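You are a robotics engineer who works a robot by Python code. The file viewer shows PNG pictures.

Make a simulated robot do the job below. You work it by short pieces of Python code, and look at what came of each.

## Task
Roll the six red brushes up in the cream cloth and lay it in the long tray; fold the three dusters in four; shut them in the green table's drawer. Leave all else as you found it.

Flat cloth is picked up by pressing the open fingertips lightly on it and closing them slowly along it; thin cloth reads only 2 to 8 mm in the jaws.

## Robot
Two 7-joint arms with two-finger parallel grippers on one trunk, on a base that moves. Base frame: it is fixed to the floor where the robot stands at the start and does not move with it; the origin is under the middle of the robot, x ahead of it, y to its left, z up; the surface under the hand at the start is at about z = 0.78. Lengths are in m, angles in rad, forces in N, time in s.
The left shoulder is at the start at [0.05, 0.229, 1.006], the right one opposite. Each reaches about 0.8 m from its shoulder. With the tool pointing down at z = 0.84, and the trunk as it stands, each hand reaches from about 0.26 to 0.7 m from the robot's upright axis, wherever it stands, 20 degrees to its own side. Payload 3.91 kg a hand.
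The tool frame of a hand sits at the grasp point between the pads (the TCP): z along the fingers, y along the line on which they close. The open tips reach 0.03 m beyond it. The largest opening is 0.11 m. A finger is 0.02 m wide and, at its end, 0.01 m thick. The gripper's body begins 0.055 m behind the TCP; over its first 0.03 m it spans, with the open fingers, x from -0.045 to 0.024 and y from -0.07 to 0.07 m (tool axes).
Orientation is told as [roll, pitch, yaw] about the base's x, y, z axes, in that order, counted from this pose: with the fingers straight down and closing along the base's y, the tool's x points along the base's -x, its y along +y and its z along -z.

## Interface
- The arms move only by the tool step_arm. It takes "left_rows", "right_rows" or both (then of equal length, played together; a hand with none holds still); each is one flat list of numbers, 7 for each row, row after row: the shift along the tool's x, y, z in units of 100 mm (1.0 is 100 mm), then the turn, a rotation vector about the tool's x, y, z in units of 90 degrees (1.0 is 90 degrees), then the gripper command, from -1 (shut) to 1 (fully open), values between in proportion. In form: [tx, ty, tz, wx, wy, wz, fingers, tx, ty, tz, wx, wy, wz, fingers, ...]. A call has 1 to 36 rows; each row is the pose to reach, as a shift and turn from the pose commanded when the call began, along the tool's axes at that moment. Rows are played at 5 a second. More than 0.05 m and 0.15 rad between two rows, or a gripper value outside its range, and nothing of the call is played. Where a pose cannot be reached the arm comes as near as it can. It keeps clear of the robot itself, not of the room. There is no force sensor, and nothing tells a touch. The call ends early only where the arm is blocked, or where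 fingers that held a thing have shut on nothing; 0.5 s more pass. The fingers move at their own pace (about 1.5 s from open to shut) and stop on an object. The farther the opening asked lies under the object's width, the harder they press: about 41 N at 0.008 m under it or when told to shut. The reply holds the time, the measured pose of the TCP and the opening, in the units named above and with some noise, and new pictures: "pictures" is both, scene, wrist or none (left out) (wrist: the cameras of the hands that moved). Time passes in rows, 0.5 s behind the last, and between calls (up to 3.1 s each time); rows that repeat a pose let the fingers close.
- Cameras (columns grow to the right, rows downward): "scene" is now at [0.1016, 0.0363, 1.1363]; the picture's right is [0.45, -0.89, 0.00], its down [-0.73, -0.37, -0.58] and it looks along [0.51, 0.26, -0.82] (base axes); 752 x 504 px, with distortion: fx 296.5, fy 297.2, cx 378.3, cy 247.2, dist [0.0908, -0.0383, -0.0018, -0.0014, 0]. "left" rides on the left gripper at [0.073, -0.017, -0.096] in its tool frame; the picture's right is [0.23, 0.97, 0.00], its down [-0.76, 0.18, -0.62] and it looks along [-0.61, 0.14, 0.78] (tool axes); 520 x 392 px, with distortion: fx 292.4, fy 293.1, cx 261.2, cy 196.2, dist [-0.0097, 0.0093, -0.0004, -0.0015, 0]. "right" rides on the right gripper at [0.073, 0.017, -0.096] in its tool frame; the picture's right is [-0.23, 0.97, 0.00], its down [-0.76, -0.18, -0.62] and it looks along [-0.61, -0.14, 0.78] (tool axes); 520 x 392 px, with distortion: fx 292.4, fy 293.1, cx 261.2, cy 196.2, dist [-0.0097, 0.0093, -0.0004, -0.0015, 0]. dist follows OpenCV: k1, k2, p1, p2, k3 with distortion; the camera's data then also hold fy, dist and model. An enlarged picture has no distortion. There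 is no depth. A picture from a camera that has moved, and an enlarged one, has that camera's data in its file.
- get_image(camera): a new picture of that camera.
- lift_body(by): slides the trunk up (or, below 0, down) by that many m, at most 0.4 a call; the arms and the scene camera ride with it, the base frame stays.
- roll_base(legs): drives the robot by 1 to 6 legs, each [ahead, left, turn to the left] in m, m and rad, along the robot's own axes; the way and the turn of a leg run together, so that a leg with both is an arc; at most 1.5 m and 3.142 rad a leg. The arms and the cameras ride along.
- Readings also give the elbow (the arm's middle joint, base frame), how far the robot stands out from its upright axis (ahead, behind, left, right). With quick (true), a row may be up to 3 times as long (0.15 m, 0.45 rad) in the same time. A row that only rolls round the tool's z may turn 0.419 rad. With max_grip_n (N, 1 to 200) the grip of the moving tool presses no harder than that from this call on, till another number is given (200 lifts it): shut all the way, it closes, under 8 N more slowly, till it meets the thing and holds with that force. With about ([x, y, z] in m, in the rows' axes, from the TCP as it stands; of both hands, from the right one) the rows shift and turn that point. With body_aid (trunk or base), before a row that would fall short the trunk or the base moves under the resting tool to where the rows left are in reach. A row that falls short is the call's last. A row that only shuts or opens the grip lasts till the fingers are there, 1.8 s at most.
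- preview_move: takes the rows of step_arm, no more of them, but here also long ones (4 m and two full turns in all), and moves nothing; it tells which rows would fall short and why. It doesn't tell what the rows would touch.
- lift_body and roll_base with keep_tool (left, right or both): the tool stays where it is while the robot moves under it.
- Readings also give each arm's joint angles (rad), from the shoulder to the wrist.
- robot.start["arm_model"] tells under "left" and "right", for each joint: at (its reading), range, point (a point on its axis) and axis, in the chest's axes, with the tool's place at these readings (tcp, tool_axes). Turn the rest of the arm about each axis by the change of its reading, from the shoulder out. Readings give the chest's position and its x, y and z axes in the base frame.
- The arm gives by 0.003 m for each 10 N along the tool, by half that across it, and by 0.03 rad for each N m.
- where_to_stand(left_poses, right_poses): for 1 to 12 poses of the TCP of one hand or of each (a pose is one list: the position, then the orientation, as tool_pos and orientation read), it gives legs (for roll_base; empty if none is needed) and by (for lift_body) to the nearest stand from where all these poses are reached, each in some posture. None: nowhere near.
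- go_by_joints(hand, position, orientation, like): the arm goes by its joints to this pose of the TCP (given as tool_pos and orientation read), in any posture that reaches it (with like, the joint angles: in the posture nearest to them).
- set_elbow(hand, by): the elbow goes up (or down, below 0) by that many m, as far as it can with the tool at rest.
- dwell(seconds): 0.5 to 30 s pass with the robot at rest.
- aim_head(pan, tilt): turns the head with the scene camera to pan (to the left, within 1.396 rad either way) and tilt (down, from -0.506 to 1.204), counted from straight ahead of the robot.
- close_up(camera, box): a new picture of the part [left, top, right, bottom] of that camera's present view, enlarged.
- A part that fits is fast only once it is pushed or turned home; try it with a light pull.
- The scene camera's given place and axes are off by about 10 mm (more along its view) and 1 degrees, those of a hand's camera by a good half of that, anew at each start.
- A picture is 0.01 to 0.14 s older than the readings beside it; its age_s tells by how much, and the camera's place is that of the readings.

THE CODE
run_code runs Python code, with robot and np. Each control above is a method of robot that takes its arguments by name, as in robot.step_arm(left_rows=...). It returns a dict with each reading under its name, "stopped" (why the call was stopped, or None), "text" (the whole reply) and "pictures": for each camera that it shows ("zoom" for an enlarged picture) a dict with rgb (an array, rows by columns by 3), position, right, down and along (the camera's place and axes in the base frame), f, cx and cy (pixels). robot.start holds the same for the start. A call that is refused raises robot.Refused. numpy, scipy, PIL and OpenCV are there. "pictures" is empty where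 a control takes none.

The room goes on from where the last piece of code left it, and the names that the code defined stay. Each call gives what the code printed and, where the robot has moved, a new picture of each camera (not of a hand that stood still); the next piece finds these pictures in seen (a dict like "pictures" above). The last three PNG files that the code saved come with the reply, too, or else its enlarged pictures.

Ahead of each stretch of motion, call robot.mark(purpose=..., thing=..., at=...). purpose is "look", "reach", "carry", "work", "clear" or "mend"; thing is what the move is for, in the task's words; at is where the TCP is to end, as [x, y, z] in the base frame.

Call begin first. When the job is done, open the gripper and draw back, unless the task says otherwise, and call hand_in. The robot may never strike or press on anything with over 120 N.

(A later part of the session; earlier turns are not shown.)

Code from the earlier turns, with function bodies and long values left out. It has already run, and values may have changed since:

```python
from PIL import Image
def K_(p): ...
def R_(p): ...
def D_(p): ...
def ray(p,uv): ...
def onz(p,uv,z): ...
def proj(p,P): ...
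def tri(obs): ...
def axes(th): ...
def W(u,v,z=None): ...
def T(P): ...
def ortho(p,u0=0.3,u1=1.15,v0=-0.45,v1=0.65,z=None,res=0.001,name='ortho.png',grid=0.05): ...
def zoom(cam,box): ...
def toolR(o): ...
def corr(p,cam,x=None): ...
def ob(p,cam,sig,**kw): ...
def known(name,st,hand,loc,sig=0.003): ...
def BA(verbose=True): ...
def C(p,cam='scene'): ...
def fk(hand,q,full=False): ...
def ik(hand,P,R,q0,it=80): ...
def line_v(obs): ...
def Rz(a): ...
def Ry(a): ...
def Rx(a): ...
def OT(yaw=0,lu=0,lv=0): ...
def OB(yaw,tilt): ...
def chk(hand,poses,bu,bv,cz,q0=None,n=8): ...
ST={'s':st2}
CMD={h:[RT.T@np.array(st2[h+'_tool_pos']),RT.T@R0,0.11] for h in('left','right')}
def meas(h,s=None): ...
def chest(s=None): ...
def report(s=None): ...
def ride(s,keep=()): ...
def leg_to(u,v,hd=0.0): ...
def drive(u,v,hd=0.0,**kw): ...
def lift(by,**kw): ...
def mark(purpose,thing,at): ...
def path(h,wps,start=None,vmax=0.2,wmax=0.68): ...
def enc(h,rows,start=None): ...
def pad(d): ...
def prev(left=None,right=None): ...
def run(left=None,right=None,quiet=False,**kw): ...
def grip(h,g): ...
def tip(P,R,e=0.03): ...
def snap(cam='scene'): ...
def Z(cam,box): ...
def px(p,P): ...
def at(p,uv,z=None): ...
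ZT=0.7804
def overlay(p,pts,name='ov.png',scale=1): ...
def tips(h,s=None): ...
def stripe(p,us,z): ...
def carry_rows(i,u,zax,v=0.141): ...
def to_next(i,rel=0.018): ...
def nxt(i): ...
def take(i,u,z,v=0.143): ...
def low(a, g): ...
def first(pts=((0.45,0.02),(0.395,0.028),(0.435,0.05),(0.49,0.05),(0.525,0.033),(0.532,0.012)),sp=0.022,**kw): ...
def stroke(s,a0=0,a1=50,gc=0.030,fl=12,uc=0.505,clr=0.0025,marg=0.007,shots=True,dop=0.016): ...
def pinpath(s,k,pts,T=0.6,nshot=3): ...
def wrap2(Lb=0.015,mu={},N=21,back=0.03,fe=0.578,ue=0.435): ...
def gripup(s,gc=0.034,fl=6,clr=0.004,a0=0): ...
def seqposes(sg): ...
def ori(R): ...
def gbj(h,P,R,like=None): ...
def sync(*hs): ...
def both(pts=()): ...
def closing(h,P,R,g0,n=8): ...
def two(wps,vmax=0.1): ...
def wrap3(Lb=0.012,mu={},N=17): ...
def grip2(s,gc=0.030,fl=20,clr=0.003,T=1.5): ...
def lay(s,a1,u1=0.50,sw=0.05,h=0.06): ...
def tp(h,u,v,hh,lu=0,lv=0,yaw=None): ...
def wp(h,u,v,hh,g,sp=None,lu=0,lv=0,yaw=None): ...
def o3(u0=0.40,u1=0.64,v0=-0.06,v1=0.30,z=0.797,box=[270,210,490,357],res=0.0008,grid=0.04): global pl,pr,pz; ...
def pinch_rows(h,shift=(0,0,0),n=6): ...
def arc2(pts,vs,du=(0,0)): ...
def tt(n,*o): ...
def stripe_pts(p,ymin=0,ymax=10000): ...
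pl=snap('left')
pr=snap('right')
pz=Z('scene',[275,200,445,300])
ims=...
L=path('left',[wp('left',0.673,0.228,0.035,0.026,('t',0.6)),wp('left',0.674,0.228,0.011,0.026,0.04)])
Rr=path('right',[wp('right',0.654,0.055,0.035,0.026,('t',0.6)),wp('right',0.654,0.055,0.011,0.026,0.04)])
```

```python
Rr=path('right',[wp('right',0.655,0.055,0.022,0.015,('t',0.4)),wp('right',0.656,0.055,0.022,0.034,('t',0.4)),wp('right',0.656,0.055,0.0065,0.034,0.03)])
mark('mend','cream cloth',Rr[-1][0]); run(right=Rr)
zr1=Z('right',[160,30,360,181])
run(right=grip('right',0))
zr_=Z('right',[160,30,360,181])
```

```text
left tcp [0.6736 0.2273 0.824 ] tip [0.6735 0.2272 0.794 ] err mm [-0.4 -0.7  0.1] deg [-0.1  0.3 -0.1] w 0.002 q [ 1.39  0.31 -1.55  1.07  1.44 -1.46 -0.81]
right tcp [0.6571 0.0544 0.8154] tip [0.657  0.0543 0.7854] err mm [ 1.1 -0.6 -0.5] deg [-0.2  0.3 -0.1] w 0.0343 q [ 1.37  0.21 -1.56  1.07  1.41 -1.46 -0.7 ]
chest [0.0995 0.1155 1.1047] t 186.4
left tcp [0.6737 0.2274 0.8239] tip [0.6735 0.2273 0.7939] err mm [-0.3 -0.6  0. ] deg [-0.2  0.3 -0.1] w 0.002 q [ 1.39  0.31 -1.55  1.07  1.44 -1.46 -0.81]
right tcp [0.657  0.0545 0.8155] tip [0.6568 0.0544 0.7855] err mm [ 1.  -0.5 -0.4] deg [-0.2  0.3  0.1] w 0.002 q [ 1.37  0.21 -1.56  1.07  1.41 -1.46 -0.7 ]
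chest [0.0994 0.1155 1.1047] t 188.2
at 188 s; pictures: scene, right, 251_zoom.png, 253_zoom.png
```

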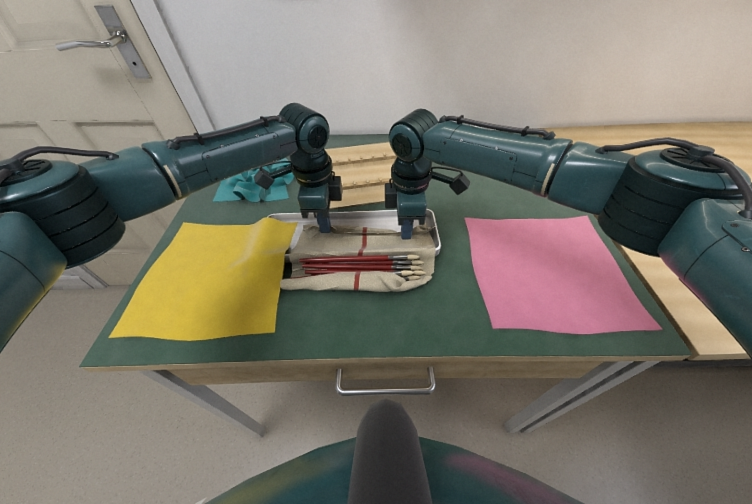

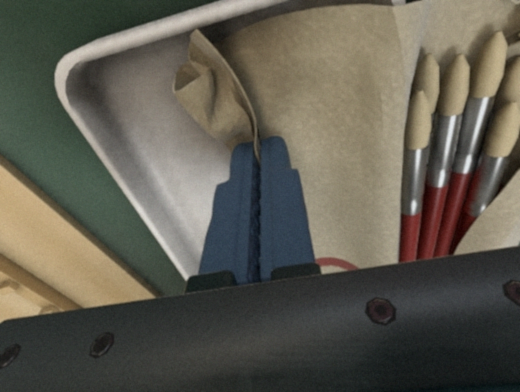

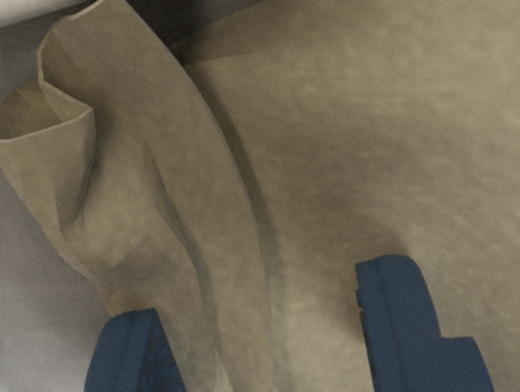

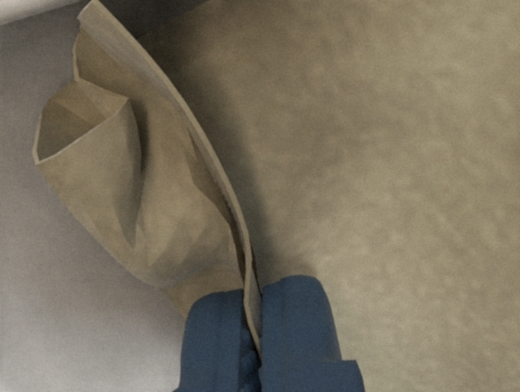

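```python
L=path('left',[wp('left',0.67,0.229,0.05,0,0.06),wp('left',0.645,0.233,0.11,0,0.1),wp('left',0.59,0.238,0.145,0,0.08),wp('left',0.555,0.24,0.162,0,0.04)])
Rr=path('right',[wp('right',0.658,0.056,0.047,0,0.06),wp('right',0.643,0.06,0.11,0,0.1),wp('right',0.59,0.065,0.145,0,0.08),wp('right',0.555,0.067,0.162,0,0.04)])
mark('mend','cream cloth',Rr[-1][0]); run(L,Rr)
pz=Z('scene',[265,190,465,323])
```

```text
left tcp [0.5547 0.2401 0.9754] tip [0.5545 0.2403 0.9454] err mm [-0.3  0.1  0.5] deg [ 0.3  0.3 -0.3] w 0.002 q [ 1.64  0.6  -1.46  1.74  1.65 -1.72 -0.42]
right tcp [0.5564 0.0663 0.9715] tip [0.5564 0.0662 0.9415] err mm [ 1.4 -0.7  0.1] deg [-0.1  0.1 -0.1] w 0.002 q [ 1.59  0.37 -1.42  1.62  1.6  -1.74 -0.32]
chest [0.0992 0.1157 1.1027] t 191.8
at 192 s; pictures: scene, right, left, 256_zoom.png
```

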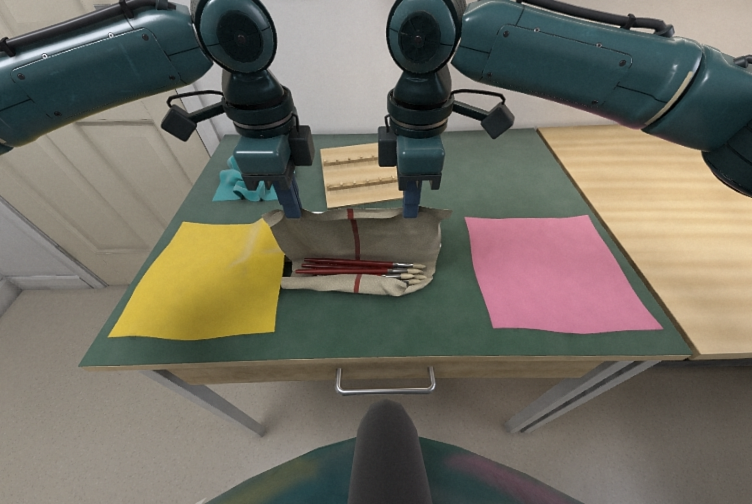

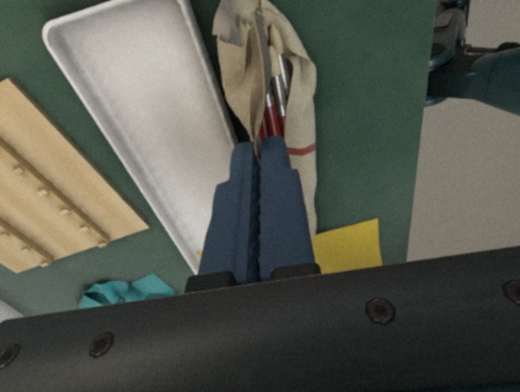

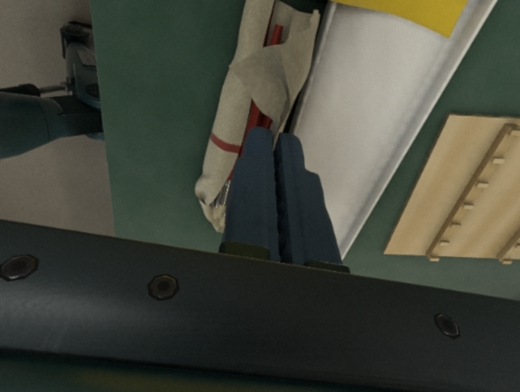

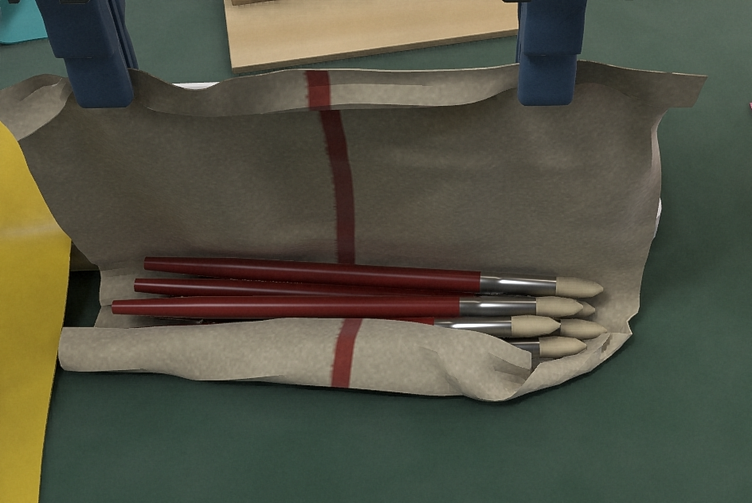

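```python
L=path('left',[wp('left',0.545,0.238,0.19,0,0.025)]); Rr=path('right',[wp('right',0.545,0.065,0.19,0,0.025)])
run(L,Rr)
pz=Z('scene',[270,235,450,325])
```

```text
left tcp [0.5452 0.2378 1.0032] tip [0.5451 0.2379 0.9732] err mm [ 0.2 -0.2  0.3] deg [ 0.3  0.3 -0.3] w 0.002 q [ 1.68  0.6  -1.42  1.76  1.7  -1.76 -0.39]
right tcp [0.5464 0.0645 0.9995] tip [0.5463 0.0644 0.9695] err mm [ 1.4 -0.5  0.1] deg [-0.1  0.2 -0.1] w 0.002 q [ 1.64  0.38 -1.39  1.65  1.66 -1.77 -0.29]
chest [0.0992 0.1154 1.1045] t 194.4
at 195 s; pictures: scene, right, left, 259_zoom.png
```

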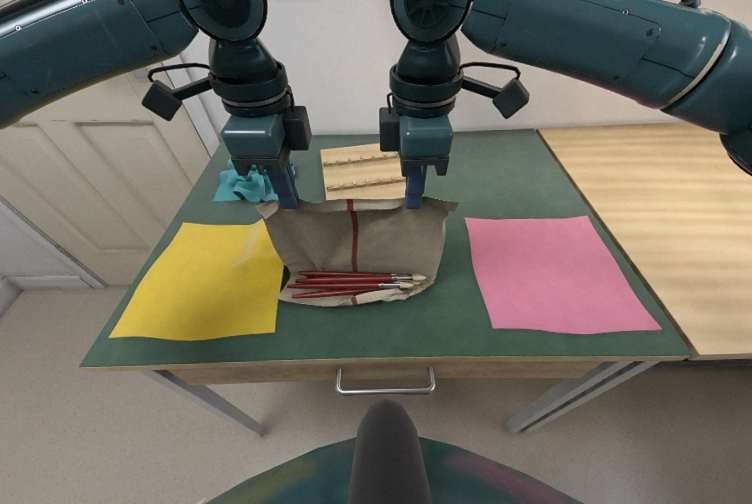

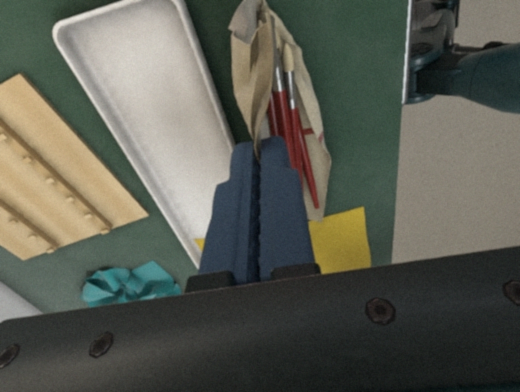

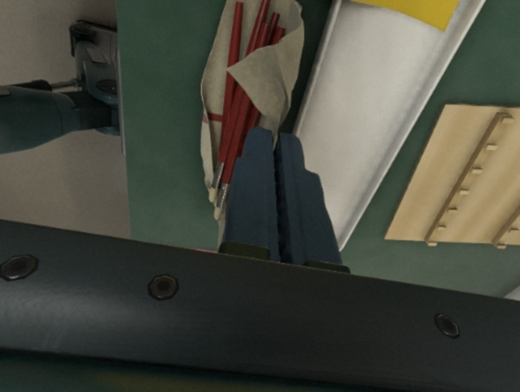

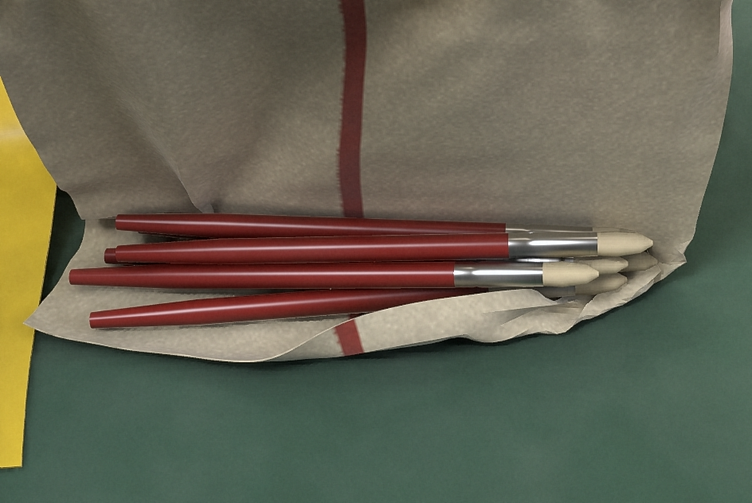

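```python
za=Z('scene',[385,262,445,302])
L=path('left',[wp('left',0.60,0.236,0.165,0,0.08),wp('left',0.665,0.233,0.105,0,0.1,-5),wp('left',0.688,0.232,0.05,0,0.07,-10),wp('left',0.682,0.232,0.014,0,0.04,-10)])
Rr=path('right',[wp('right',0.60,0.063,0.165,0,0.08),wp('right',0.665,0.06,0.105,0,0.1,-5),wp('right',0.688,0.059,0.05,0,0.07,-10),wp('right',0.682,0.059,0.014,0,0.04,-10)])
if prev(L,Rr):
    mark('mend','cream cloth',Rr[-1][0]); run(L,Rr,quiet=True)
    L=path('left',[wp('left',0.682,0.232,0.015,0.014,('t',0.6),-10),wp('left',0.692,0.232,0.03,0.02,0.04,-8),wp('left',0.695,0.232,0.055,0.03,0.06,-5),wp('left',0.58,0.25,0.10,0.04,0.15)])
    Rr=path('right',[wp('right',0.682,0.059,0.015,0.014,('t',0.6),-10),wp('right',0.692,0.059,0.03,0.02,0.04,-8),wp('right',0.695,0.059,0.055,0.03,0.06,-5),wp('right',0.58,0.02,0.10,0.04,0.15)])
    run(L,Rr)
    pz=Z('scene',[270,200,460,327])
```

```text
18 rows: every row is in reach
left tcp [0.5795 0.25   0.9131] tip [0.5795 0.25   0.8831] err mm [-0.5 -0.   0.2] deg [ 0.1  0.1 -0.3] w 0.0401 q [ 1.53  0.6  -1.52  1.66  1.54 -1.6  -0.51]
right tcp [0.5812 0.0195 0.9093] tip [0.5811 0.0194 0.8793] err mm [ 1.2 -0.5 -0.1] deg [-0.2  0.1  0.1] w 0.0405 q [ 1.52  0.48 -1.52  1.6   1.53 -1.6  -0.45]
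chest [0.0991 0.1154 1.1048] t 202.2
at 202 s; pictures: scene, right, left, 261_zoom.png, 265_zoom.png
```

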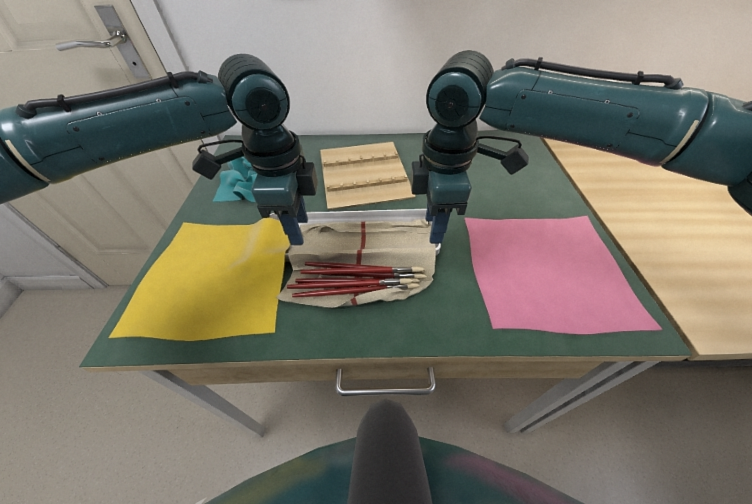

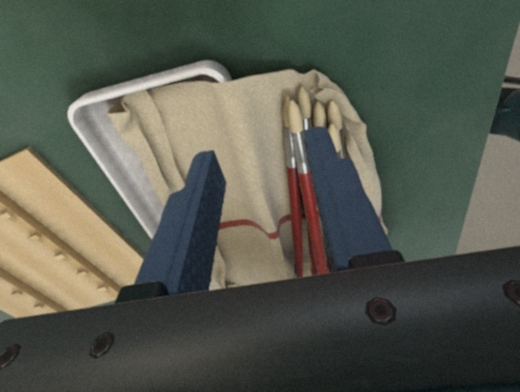

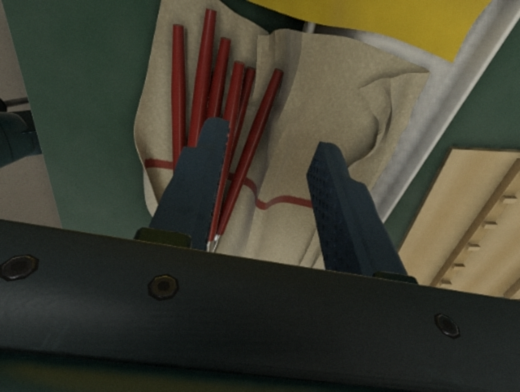

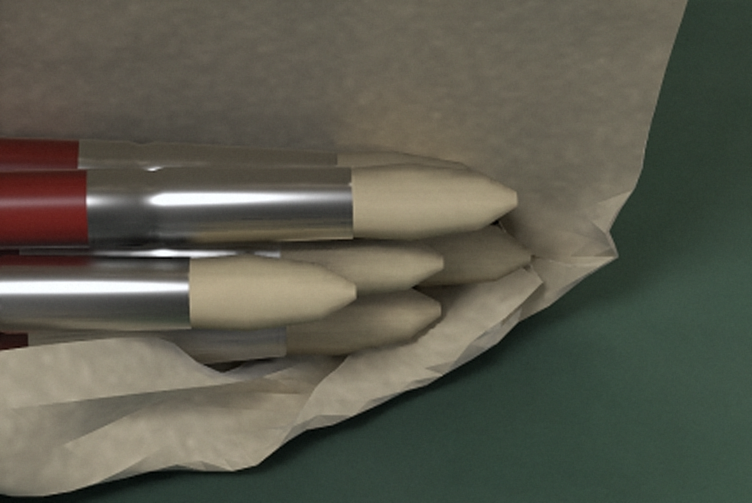

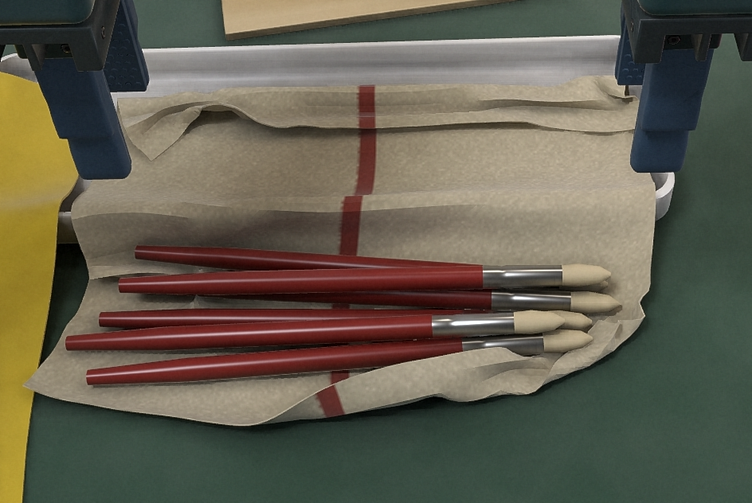

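```python
zl_=Z('left',[150,0,310,120]); zr_=Z('right',[255,65,375,155]); pz=Z('scene',[280,250,440,315])
Image.fromarray(np.hstack([zl_['rgb'],zr_['rgb']])).save('ends.png'); Image.fromarray(pz['rgb']).save('z.png'); print(zl_['rgb'].shape)
```

```text
(392, 520, 3)
at 202 s; pictures: ends.png, z.png
```

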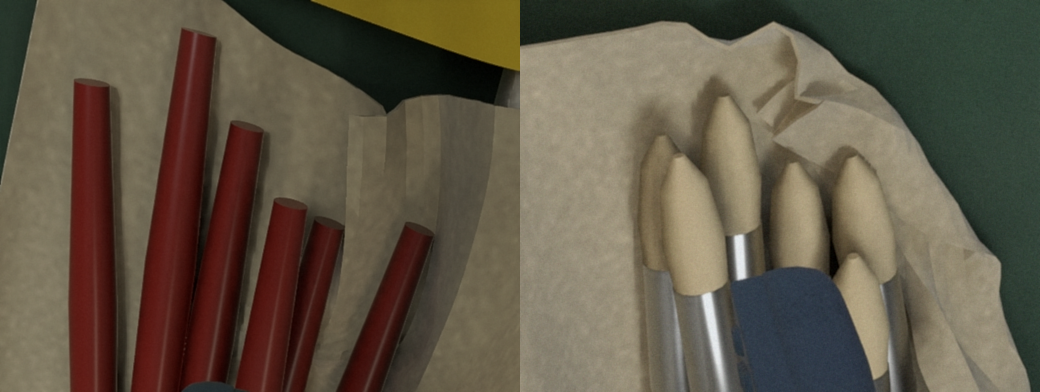

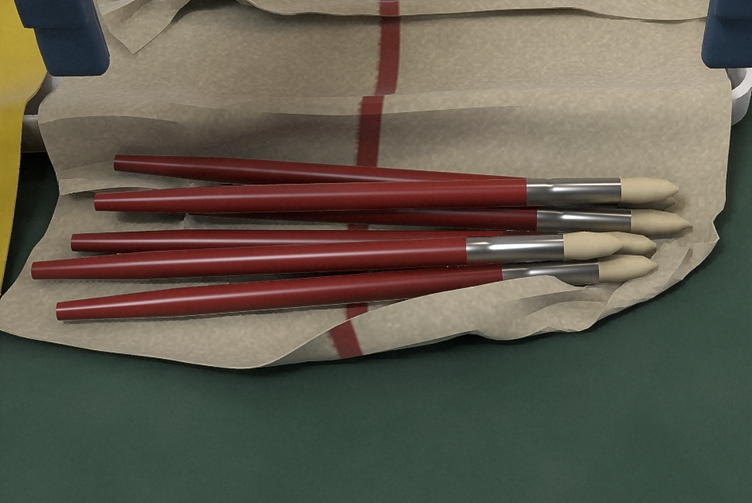

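```python
B={}
B['r']=(tt('rear tail',(zl_,(92,82)),(pz,(57,312))),tt('rear head',(zr_,(332,156)),(pz,(657,264))))
B['ta']=(tt('ta tail',(zl_,(198,33)),(pz,(32,270))),tt('ta head',(zr_,(333,255)),(pz,(623,243))))
B['m1']=(tt('m1 tail',(zl_,(247,125)),(pz,(72,242))),tt('m1 head',(zr_,(274,163)),(pz,(656,245))))
B['tb']=(tt('tb tail',(zl_,(290,203)),(pz,(95,202))),tt('tb head',(zr_,(159,154)),(pz,(678,190))))
B['m2']=(at(zl_,(329,221),0.788),tt('m2 head',(zr_,(205,97)),(pz,(690,225))))
B['f']=(tt('f tail',(zl_,(420,228)),(pz,(115,162))),at(zr_,(143,136),0.786))
for k,(a_,b_) in B.items(): d=b_-a_; print(k,a_,b_,np.linalg.norm(d).round(4),np.degrees(np.arctan2(d[0],-d[1])).round(1))
```

```text
rear tail [0.5154 0.2712] h 0.0113 res 2.0
rear head [0.531  0.0416] h 0.0065 res 3.5
ta tail [0.5347 0.2842] h 0.0111 res 2.1
ta head [0.5339 0.0552] h 0.0165 res 3.7
m1 tail [0.5465 0.2707] h 0.0124 res 1.9
m1 head [0.5407 0.0409] h 0.0052 res 3.4
tb tail [0.5577 0.2611] h 0.0235 res 2.0
tb head [0.5602 0.0311] h 0.0146 res 3.4
m2 head [0.5506 0.0267] h 0.0047 res 3.0
f tail [0.5855 0.2597] h 0.0132 res 1.8
r [0.5154 0.2712 0.7917] [0.531  0.0416 0.7869] 0.2302 3.9
ta [0.5347 0.2842 0.7915] [0.5339 0.0552 0.7969] 0.2291 -0.2
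m1 [0.5465 0.2707 0.7928] [0.5407 0.0409 0.7856] 0.23 -1.4
tb [0.5577 0.2611 0.8039] [0.5602 0.0311 0.795 ] 0.2302 0.6
m2 [0.5676 0.2537 0.788 ] [0.5506 0.0267 0.7851] 0.2277 -4.3
f [0.5855 0.2597 0.7936] [0.5603 0.0279 0.786 ] 0.2334 -6.2
at 202 s; pictures: none, as the robot has not moved
```

```python
def bu(k,v): a_,b_=B[k]; return a_[0]+(b_[0]-a_[0])*(v-a_[1])/(b_[1]-a_[1])
u=bu('tb',0.15)
L=path('left',[wp('left',u,0.155,0.05,0.02,0.12),wp('left',u,0.15,0.030,0.02,0.06)])
Rr=path('right',[wp('right',0.56,-0.09,0.11,0.036,0.15)])
mark('mend','red brush',L[-1][0]); run(L,Rr)
pl=snap('left'); overlay(pl,[[bu('tb',v),v,ZT+0.0175] for v in(0.15,0.2,0.25)]+[[bu('ta',v),v,ZT+0.012] for v in(0.15,0.2,0.25)]+tips('left'),'ovl.png',2)
```

```text
left tcp [0.5575 0.1496 0.843 ] tip [0.5574 0.1495 0.813 ] err mm [-1.4 -0.4  0.1] deg [-0.1  0.3 -0.3] w 0.0201 q [ 1.4   0.34 -1.58  1.58  1.42 -1.51 -0.33]
right tcp [ 0.5614 -0.0904  0.919 ] tip [ 0.5613 -0.0905  0.889 ] err mm [ 1.4 -0.4 -0.4] deg [-0.2  0.3  0.1] w 0.0374 q [ 1.51  0.81 -1.48  1.78  1.54 -1.63 -0.6 ]
chest [0.0992 0.1154 1.1048] t 203.9
at 204 s; pictures: scene, right, left, ovl.png
```

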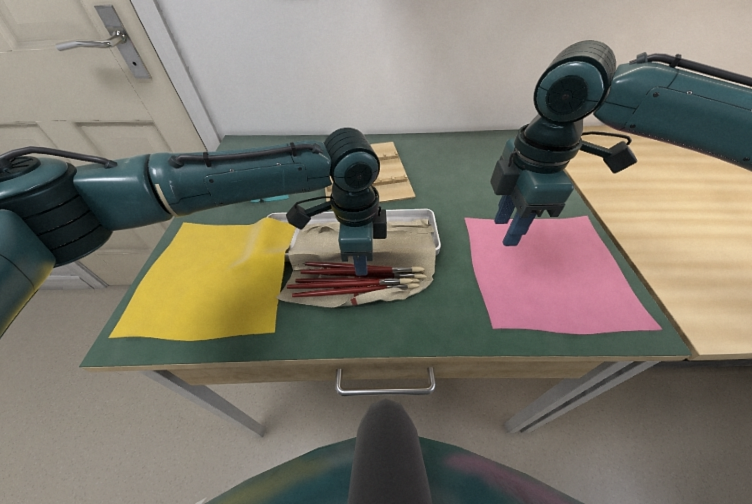

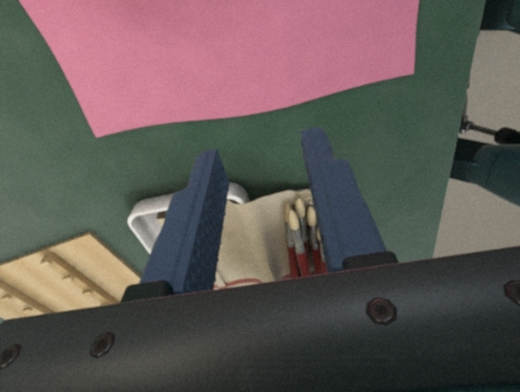

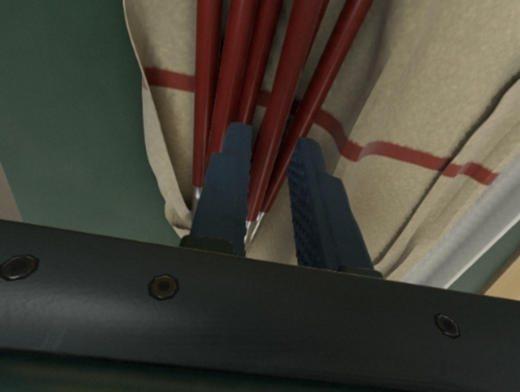

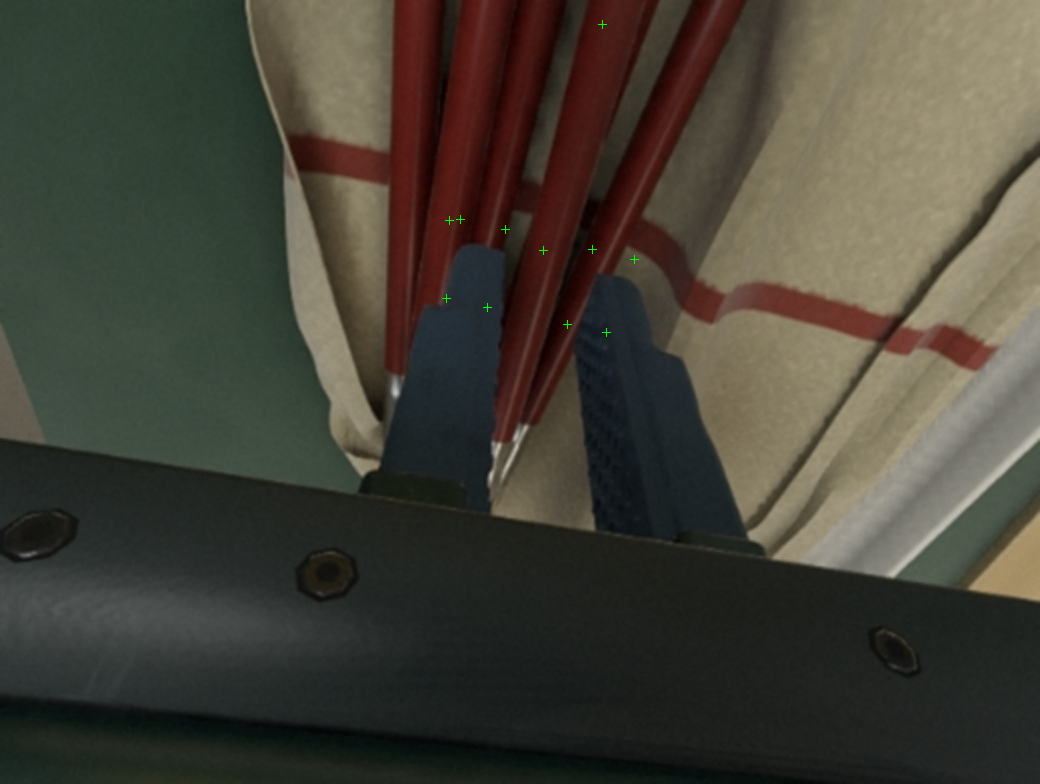

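```python
def lgo(wps,**kw): return run(path('left',wps),**kw)
def transfer(u,v,hh,g,u2,v2,h2,gopen,wexp,yaw=-90,nxt=None,purpose='mend'):
    lgo([wp('left',u,v,hh,g,0.04,yaw=yaw)],quiet=True)
    e=meas('left')[0]-CMD['left'][0]
    if e[2]>0.003: report(); raise RuntimeError('touch')
    run(grip('left',0.0),quiet=True,max_grip_n=25); w=ST['s']['left_grip_width']; print('w',w)
    assert abs(w-wexp)<0.004
    mark(purpose,'red brush',tp('left',u2,v2,h2)[0])
    lgo([wp('left',u,v+0.002,hh+0.03,0,0.08,yaw=yaw),wp('left',(u+u2)/2,(v+v2)/2,0.055,0,0.2),wp('left',u2,v2,h2+0.022,0,0.18),wp('left',u2,v2,h2,0,0.05)],quiet=True)
    print('w',ST['s']['left_grip_width'],'dz',(meas('left')[0]-CMD['left'][0])[2])
    run(grip('left',gopen),quiet=True)
    if nxt: lgo([wp('left',u2,v2,h2+0.03,gopen,0.08),wp('left',(u2+nxt[0])/2,(v2+nxt[1])/2,0.055,nxt[3],0.2),wp('left',*nxt,0.18)])
transfer(bu('tb',0.15),0.15,0.0145,0.02,0.553,0.428,0.006,0.017,0.0105,nxt=(0.5345,0.125,0.032,0.018))
pl=snap('left'); pz=Z('scene',[130,235,450,345])
```

```text
w 0.0102
w 0.0102 dz 0.000200000000000089
left tcp [0.5325 0.1247 0.8445] tip [0.5325 0.1248 0.8145] err mm [-2.  -0.3 -0.4] deg [ 0.1  0.1 -0.3] w 0.0173 q [ 1.4   0.28 -1.59  1.63  1.41 -1.52 -0.22]
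right tcp [ 0.5614 -0.0901  0.9192] tip [ 0.5613 -0.0902  0.8892] err mm [ 1.4 -0.1 -0.2] deg [-0.2  0.2  0.1] w 0.0374 q [ 1.51  0.81 -1.48  1.78  1.54 -1.63 -0.6 ]
chest [0.0993 0.1156 1.1054] t 212.2
at 212 s; pictures: scene, left, 279_zoom.png
```

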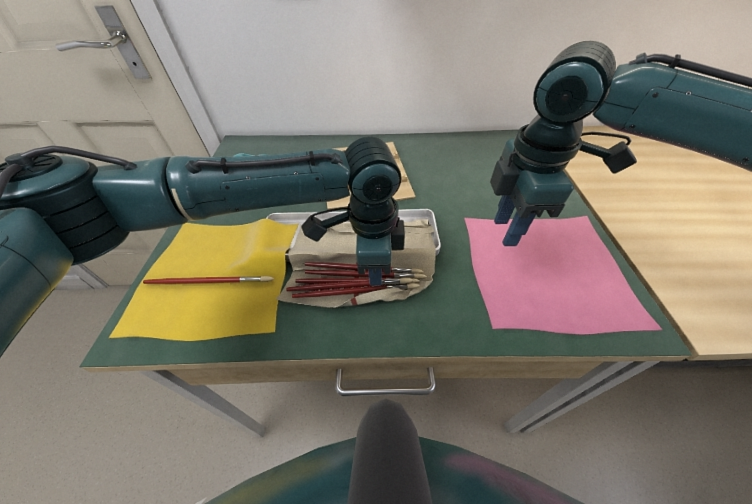

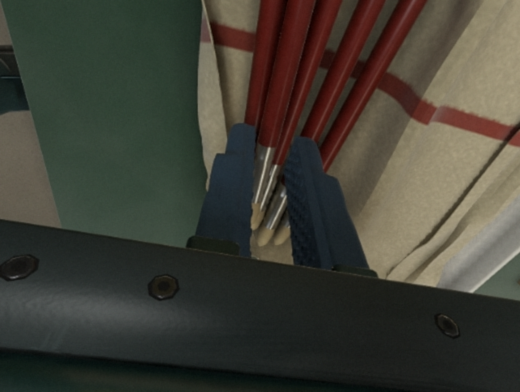

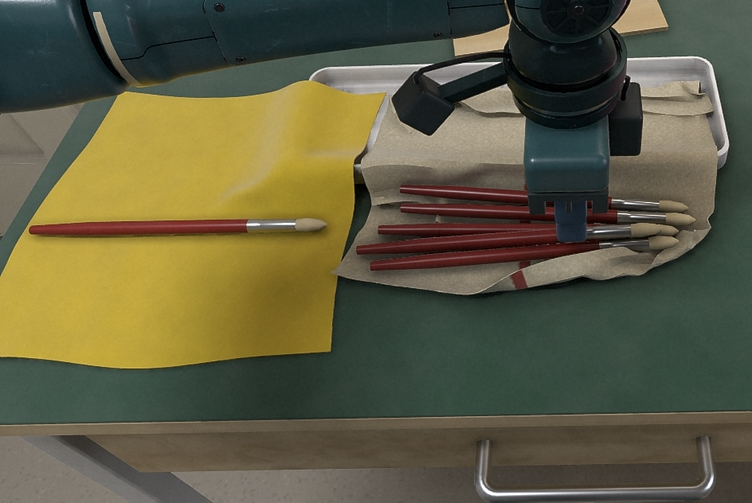

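```python
sync('left')
transfer(0.5335,0.118,0.0125,0.018,0.529,0.378,0.007,0.017,0.0105,nxt=(0.53,0.215,0.04,0.04))
pl=snap('left'); pz=Z('scene',[130,235,450,345])
ortho(pl,u0=0.48,u1=0.61,v0=0.14,v1=0.31,res=0.0002,grid=0.01,z=ZT+0.0085);
```

```text
w 0.0099
w 0.0099 dz 0.0013000000000000789
left tcp [0.531  0.2156 0.8541] tip [0.531  0.2156 0.8241] err mm [1.  0.6 1.2] deg [ 0.   0.  -0.1] w 0.0398 q [ 1.42  0.56 -1.58  1.82  1.43 -1.51 -0.32]
right tcp [ 0.5614 -0.0901  0.9192] tip [ 0.5613 -0.0902  0.8892] err mm [ 1.4 -0.1 -0.2] deg [-0.2  0.2  0.1] w 0.0374 q [ 1.51  0.81 -1.48  1.78  1.54 -1.63 -0.6 ]
chest [0.0991 0.1155 1.1048] t 219.4
at 219 s; pictures: scene, left, ortho.png
```

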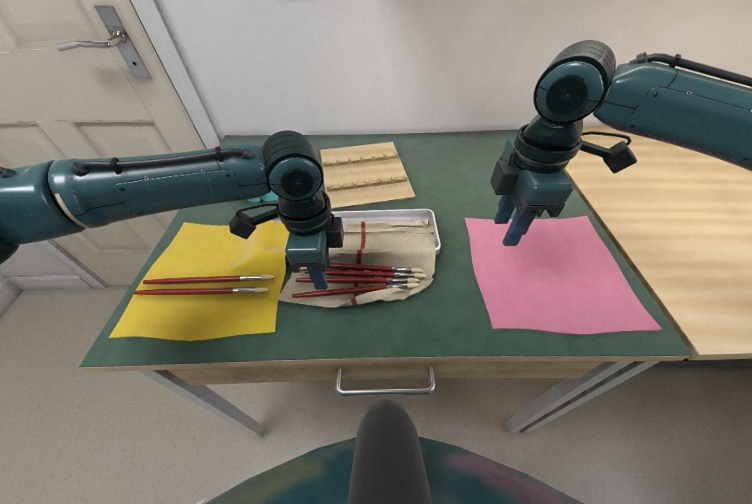

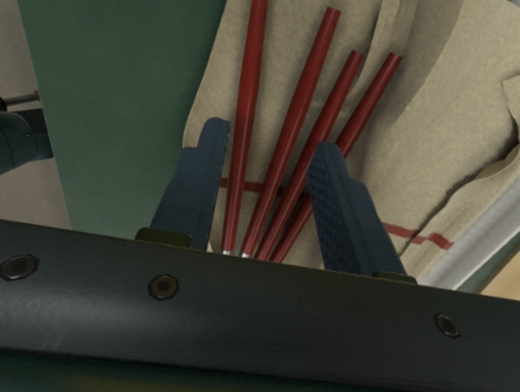

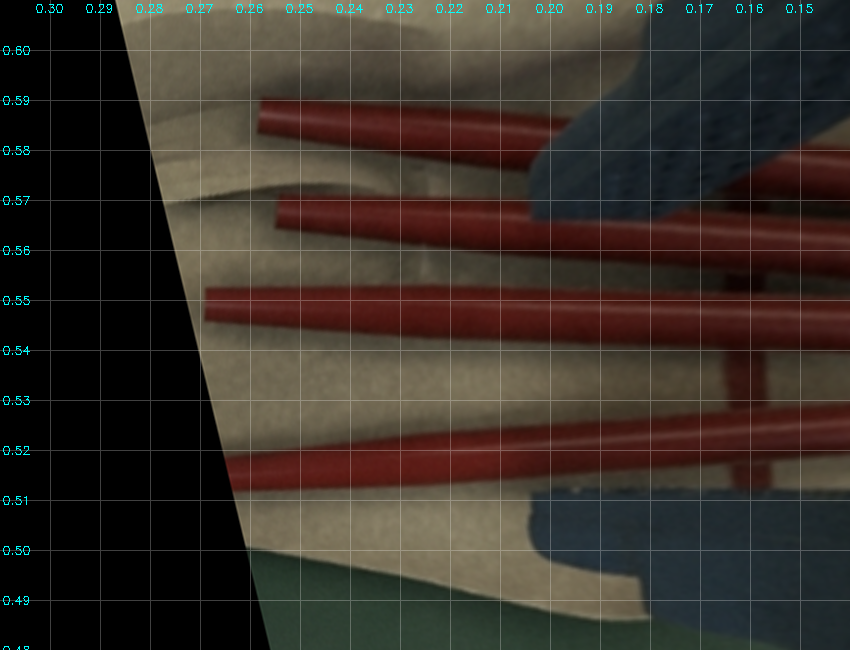

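```python
pz=Z('scene',[125,255,295,315]); print(at(pz,(5,5)))
ortho(pz,u0=0.48,u1=0.60,v0=0.28,v1=0.58,res=0.0003,grid=0.01,z=ZT+0.0065,name='o.png');
```

```text
[0.6915 0.6518 0.7804]
at 219 s; pictures: o.png
```

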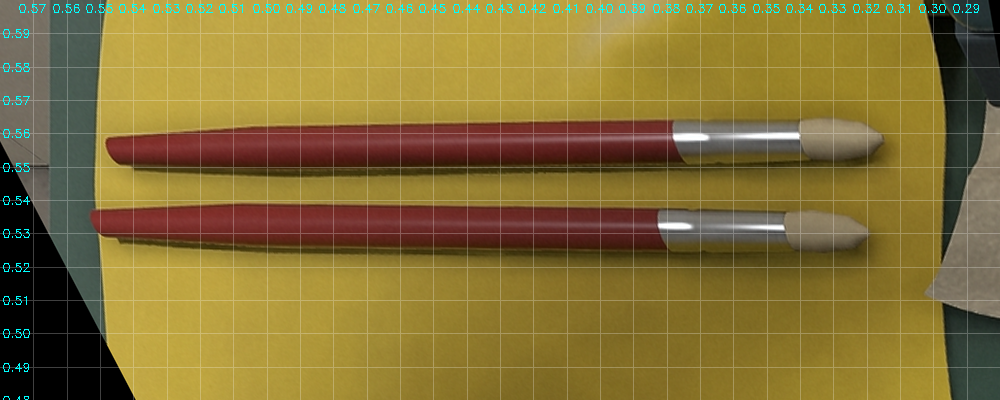

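```python
sync('left')
lgo([wp('left',0.5195,0.192,0.02,0.019,0.08,yaw=-86)],quiet=True)
transfer(0.5195,0.19,0.0035,0.019,0.5415,0.467,0.0135,0.016,0.0105,yaw=-86,nxt=(0.558,0.15,0.035,0.052))
pl=snap('left'); pz=Z('scene',[130,235,450,345])
ortho(pl,u0=0.50,u1=0.62,v0=0.08,v1=0.25,res=0.0002,grid=0.01,z=ZT+0.0085); Image.fromarray(pz['rgb']).save('z.png')
```

```text
w 0.0102
w 0.0102 dz -0.0010000000000000009
left tcp [0.558  0.1492 0.8472] tip [0.5579 0.1493 0.8172] err mm [-0.  -0.8 -0.7] deg [ 0.2  0.1 -0.1] w 0.0503 q [ 1.43  0.33 -1.6   1.58  1.44 -1.5  -0.32]
right tcp [ 0.5615 -0.0901  0.9192] tip [ 0.5614 -0.0902  0.8892] err mm [ 1.5 -0.1 -0.2] deg [-0.2  0.2  0.1] w 0.0374 q [ 1.51  0.81 -1.48  1.78  1.54 -1.63 -0.6 ]
chest [0.0993 0.1156 1.1046] t 228.7
at 229 s; pictures: scene, left, ortho.png, z.png
```

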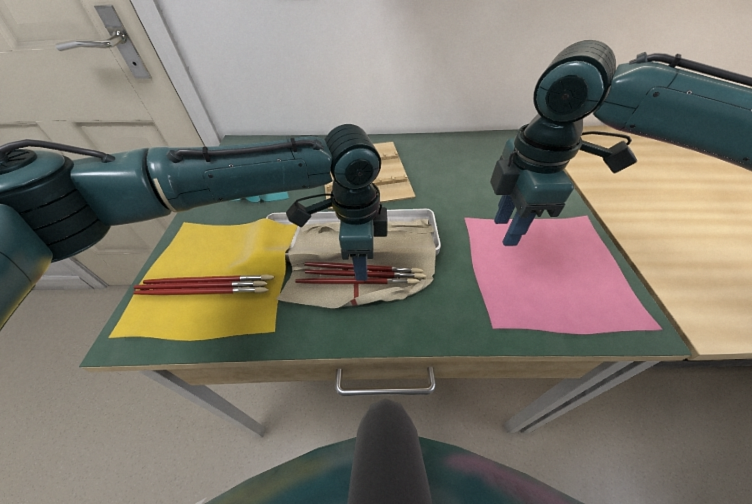

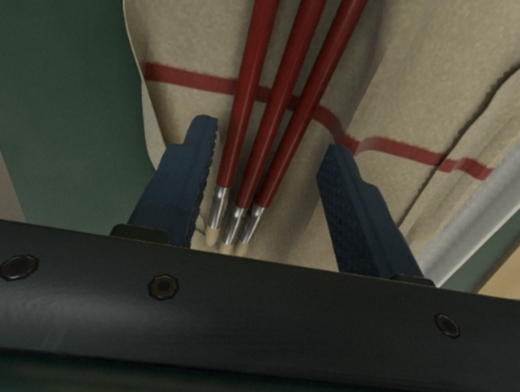

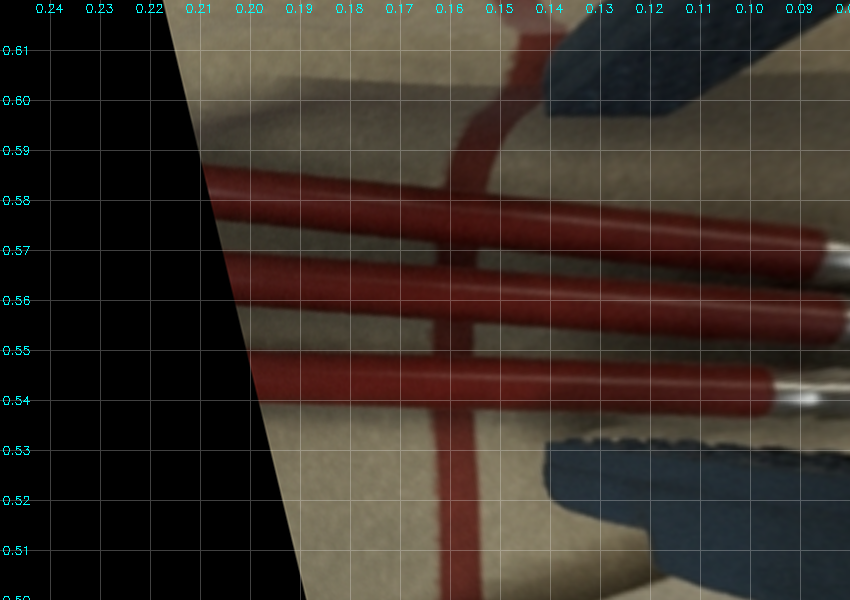

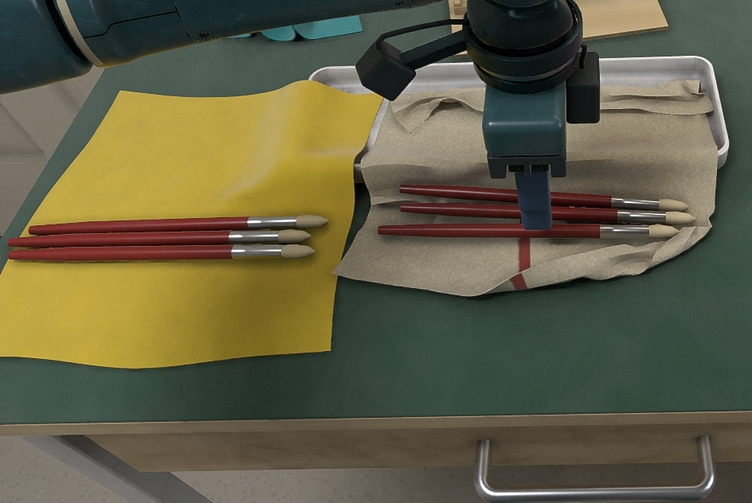

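```python
lgo([wp('left',0.5565,0.135,0.016,0.048,0.05,yaw=-94),wp('left',0.5565,0.135,0.004,0.048,0.03,yaw=-94)])
if meas('left')[0][2]-CMD['left'][0][2]<0.002:
    lgo([wp('left',0.553,0.135,0.004,0.036,('t',0.6),yaw=-94)],quiet=True)
    run(grip('left',0.0),max_grip_n=10)
```

```text
left tcp [0.5565 0.1345 0.8162] tip [0.5564 0.1346 0.7862] err mm [ 0.  -0.5 -0.7] deg [ 0.1  0.2 -0.1] w 0.0473 q [ 1.38  0.28 -1.62  1.52  1.39 -1.46 -0.39]
right tcp [ 0.5614 -0.0904  0.9191] tip [ 0.5613 -0.0905  0.8891] err mm [ 1.4 -0.4 -0.3] deg [-0.2  0.2  0.1] w 0.0374 q [ 1.51  0.81 -1.48  1.78  1.54 -1.63 -0.6 ]
chest [0.0992 0.1155 1.1046] t 230.0
left tcp [0.553  0.1342 0.8159] tip [0.5529 0.1343 0.7859] err mm [-0.  -0.8 -1. ] deg [ 0.1  0.2 -0.3] w 0.0326 q [ 1.37  0.28 -1.63  1.54  1.39 -1.46 -0.38]
right tcp [ 0.5614 -0.0903  0.9191] tip [ 0.5613 -0.0904  0.8891] err mm [ 1.4 -0.3 -0.3] deg [-0.2  0.2  0.1] w 0.0374 q [ 1.51  0.81 -1.48  1.78  1.54 -1.63 -0.6 ]
chest [0.0993 0.1155 1.1046] t 236.2
at 236 s; pictures: scene, left
```

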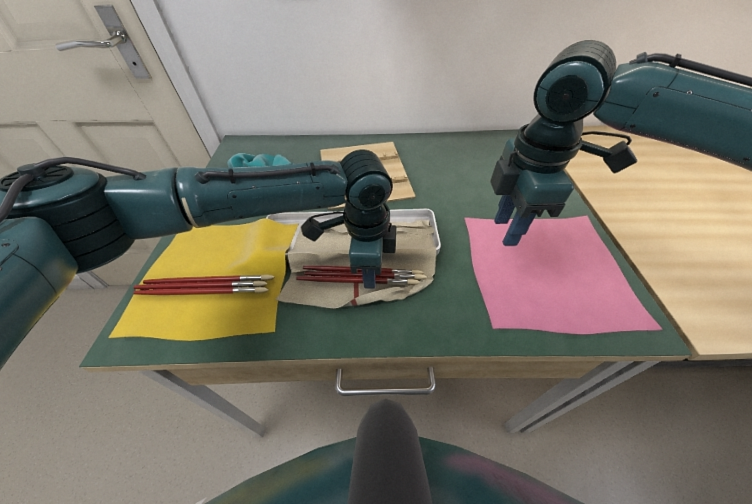

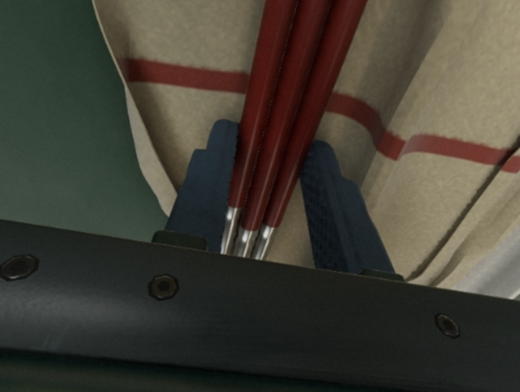

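```python
mark('mend','red brushes',tp('left',0.481,0.42,0.005)[0])
lgo([wp('left',0.55,0.135,0.02,0,0.02,yaw=-94)],quiet=True); w=ST['s']['left_grip_width']; print(w); assert w>0.03
lgo([wp('left',0.52,0.16,0.032,0,0.08,yaw=-93),wp('left',0.484,0.28,0.03,0,0.12,yaw=-90),wp('left',0.481,0.41,0.02,0,0.12),wp('left',0.481,0.42,0.005,0,0.03)],quiet=True); print(ST['s']['left_grip_width'])
run(grip('left',0.039),quiet=True,max_grip_n=30)
lgo([wp('left',0.481,0.42,0.04,0.039,0.08),wp('left',0.52,0.30,0.09,0.036,0.18)])
pz=Z('scene',[270,200,460,327])
```

```text
0.0326
0.0326
left tcp [0.5206 0.2988 0.9031] tip [0.5205 0.2989 0.8731] err mm [ 0.6 -1.2  0.2] deg [ 0.   0.1 -0.4] w 0.0357 q [ 1.52  0.83 -1.55  1.95  1.53 -1.57 -0.46]
right tcp [ 0.5613 -0.09    0.9194] tip [ 0.5612 -0.0901  0.8894] err mm [1.3 0.  0. ] deg [-0.2  0.2  0.1] w 0.0374 q [ 1.5   0.81 -1.48  1.78  1.54 -1.63 -0.6 ]
chest [0.0992 0.1155 1.1068] t 245.0
at 245 s; pictures: scene, left, 307_zoom.png
```

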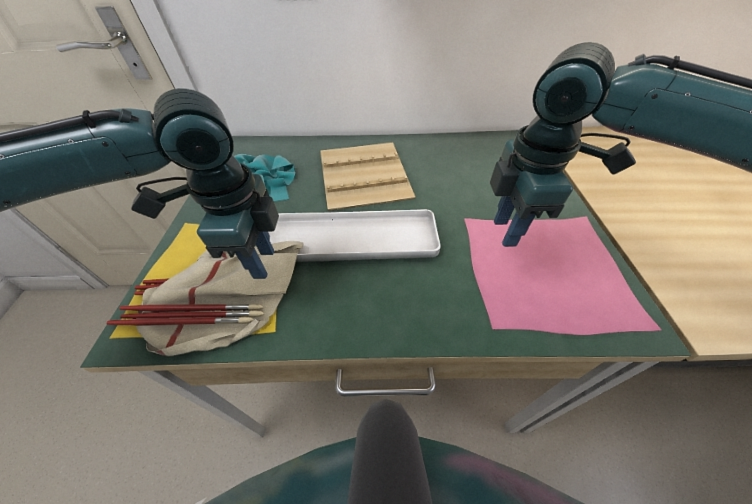

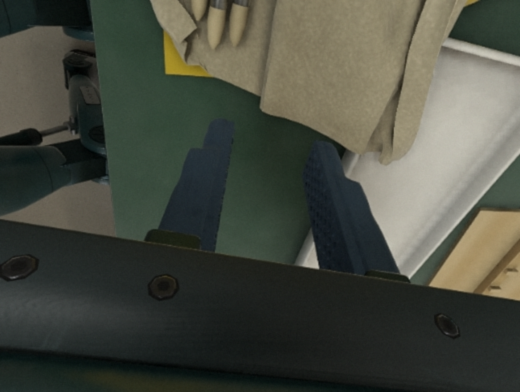

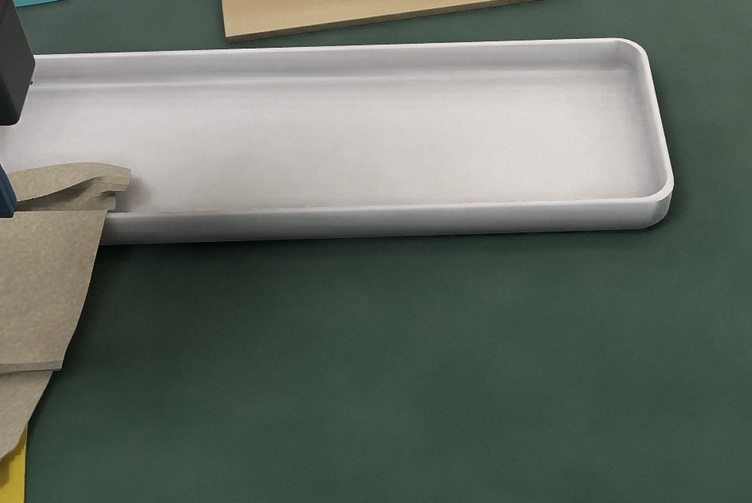

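```python
pz=Z('scene',[90,230,310,377])
ortho(pz,u0=0.38,u1=0.68,v0=0.22,v1=0.62,res=0.0004,grid=0.02,z=ZT+0.008,name='o.png'); Image.fromarray(pz['rgb']).save('z.png')
```

```text
at 245 s; pictures: o.png, z.png
```

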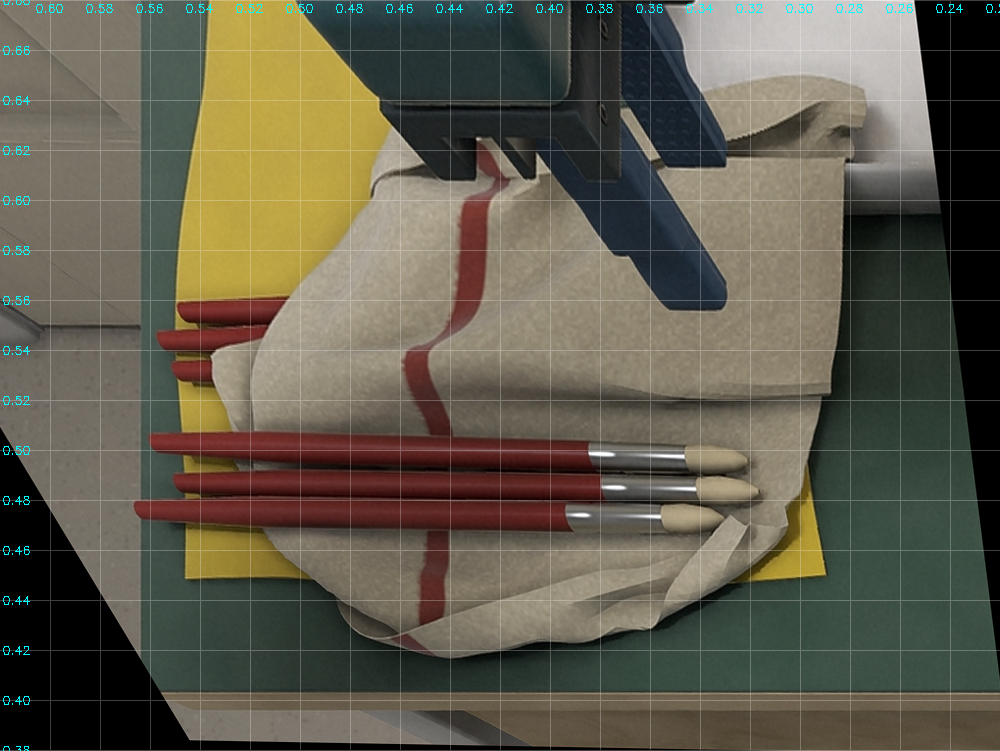

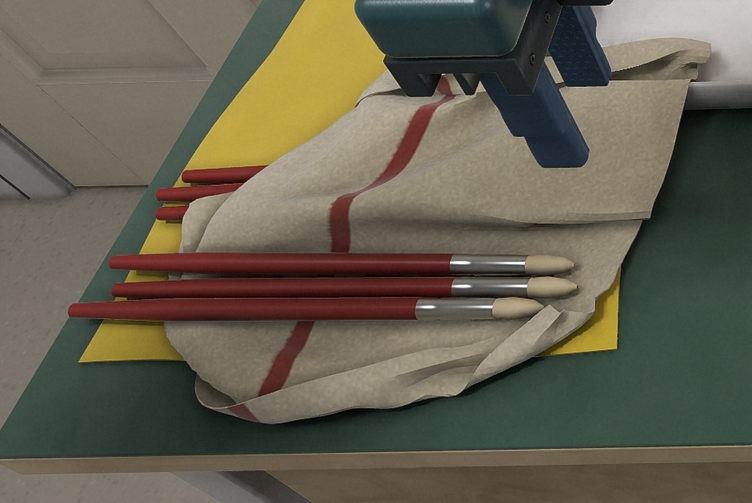

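```python
L=path('left',[wp('left',0.49,0.42,0.05,0.042,0.15),wp('left',0.485,0.435,0.028,0.042,0.08)])
Rr=path('right',[wp('right',0.60,0.15,0.10,0.036,0.18)])
mark('mend','red brushes',L[-1][0]); run(L,Rr)
pl=snap('left'); pz=Z('scene',[150,215,330,335]); pr=snap('right')
ortho(pl,u0=0.44,u1=0.56,v0=0.36,v1=0.55,res=0.0002,grid=0.01,z=ZT+0.010); Image.fromarray(pz['rgb']).save('z.png')
```

```text
left tcp [0.4859 0.4347 0.8404] tip [0.4859 0.4347 0.8104] err mm [ 0.9 -0.3 -0.5] deg [ 0.1 -0.  -0.3] w 0.0422 q [ 1.41  1.25 -1.63  2.03  1.43 -1.4  -0.78]
right tcp [0.6006 0.1498 0.9086] tip [0.6005 0.1497 0.8786] err mm [ 0.6 -0.2 -0.8] deg [-0.3  0.3  0.1] w 0.0374 q [ 1.52  0.06 -1.5   1.21  1.5  -1.62 -0.43]
chest [0.0991 0.1154 1.1035] t 246.8
at 247 s; pictures: scene, right, left, ortho.png, z.png
```

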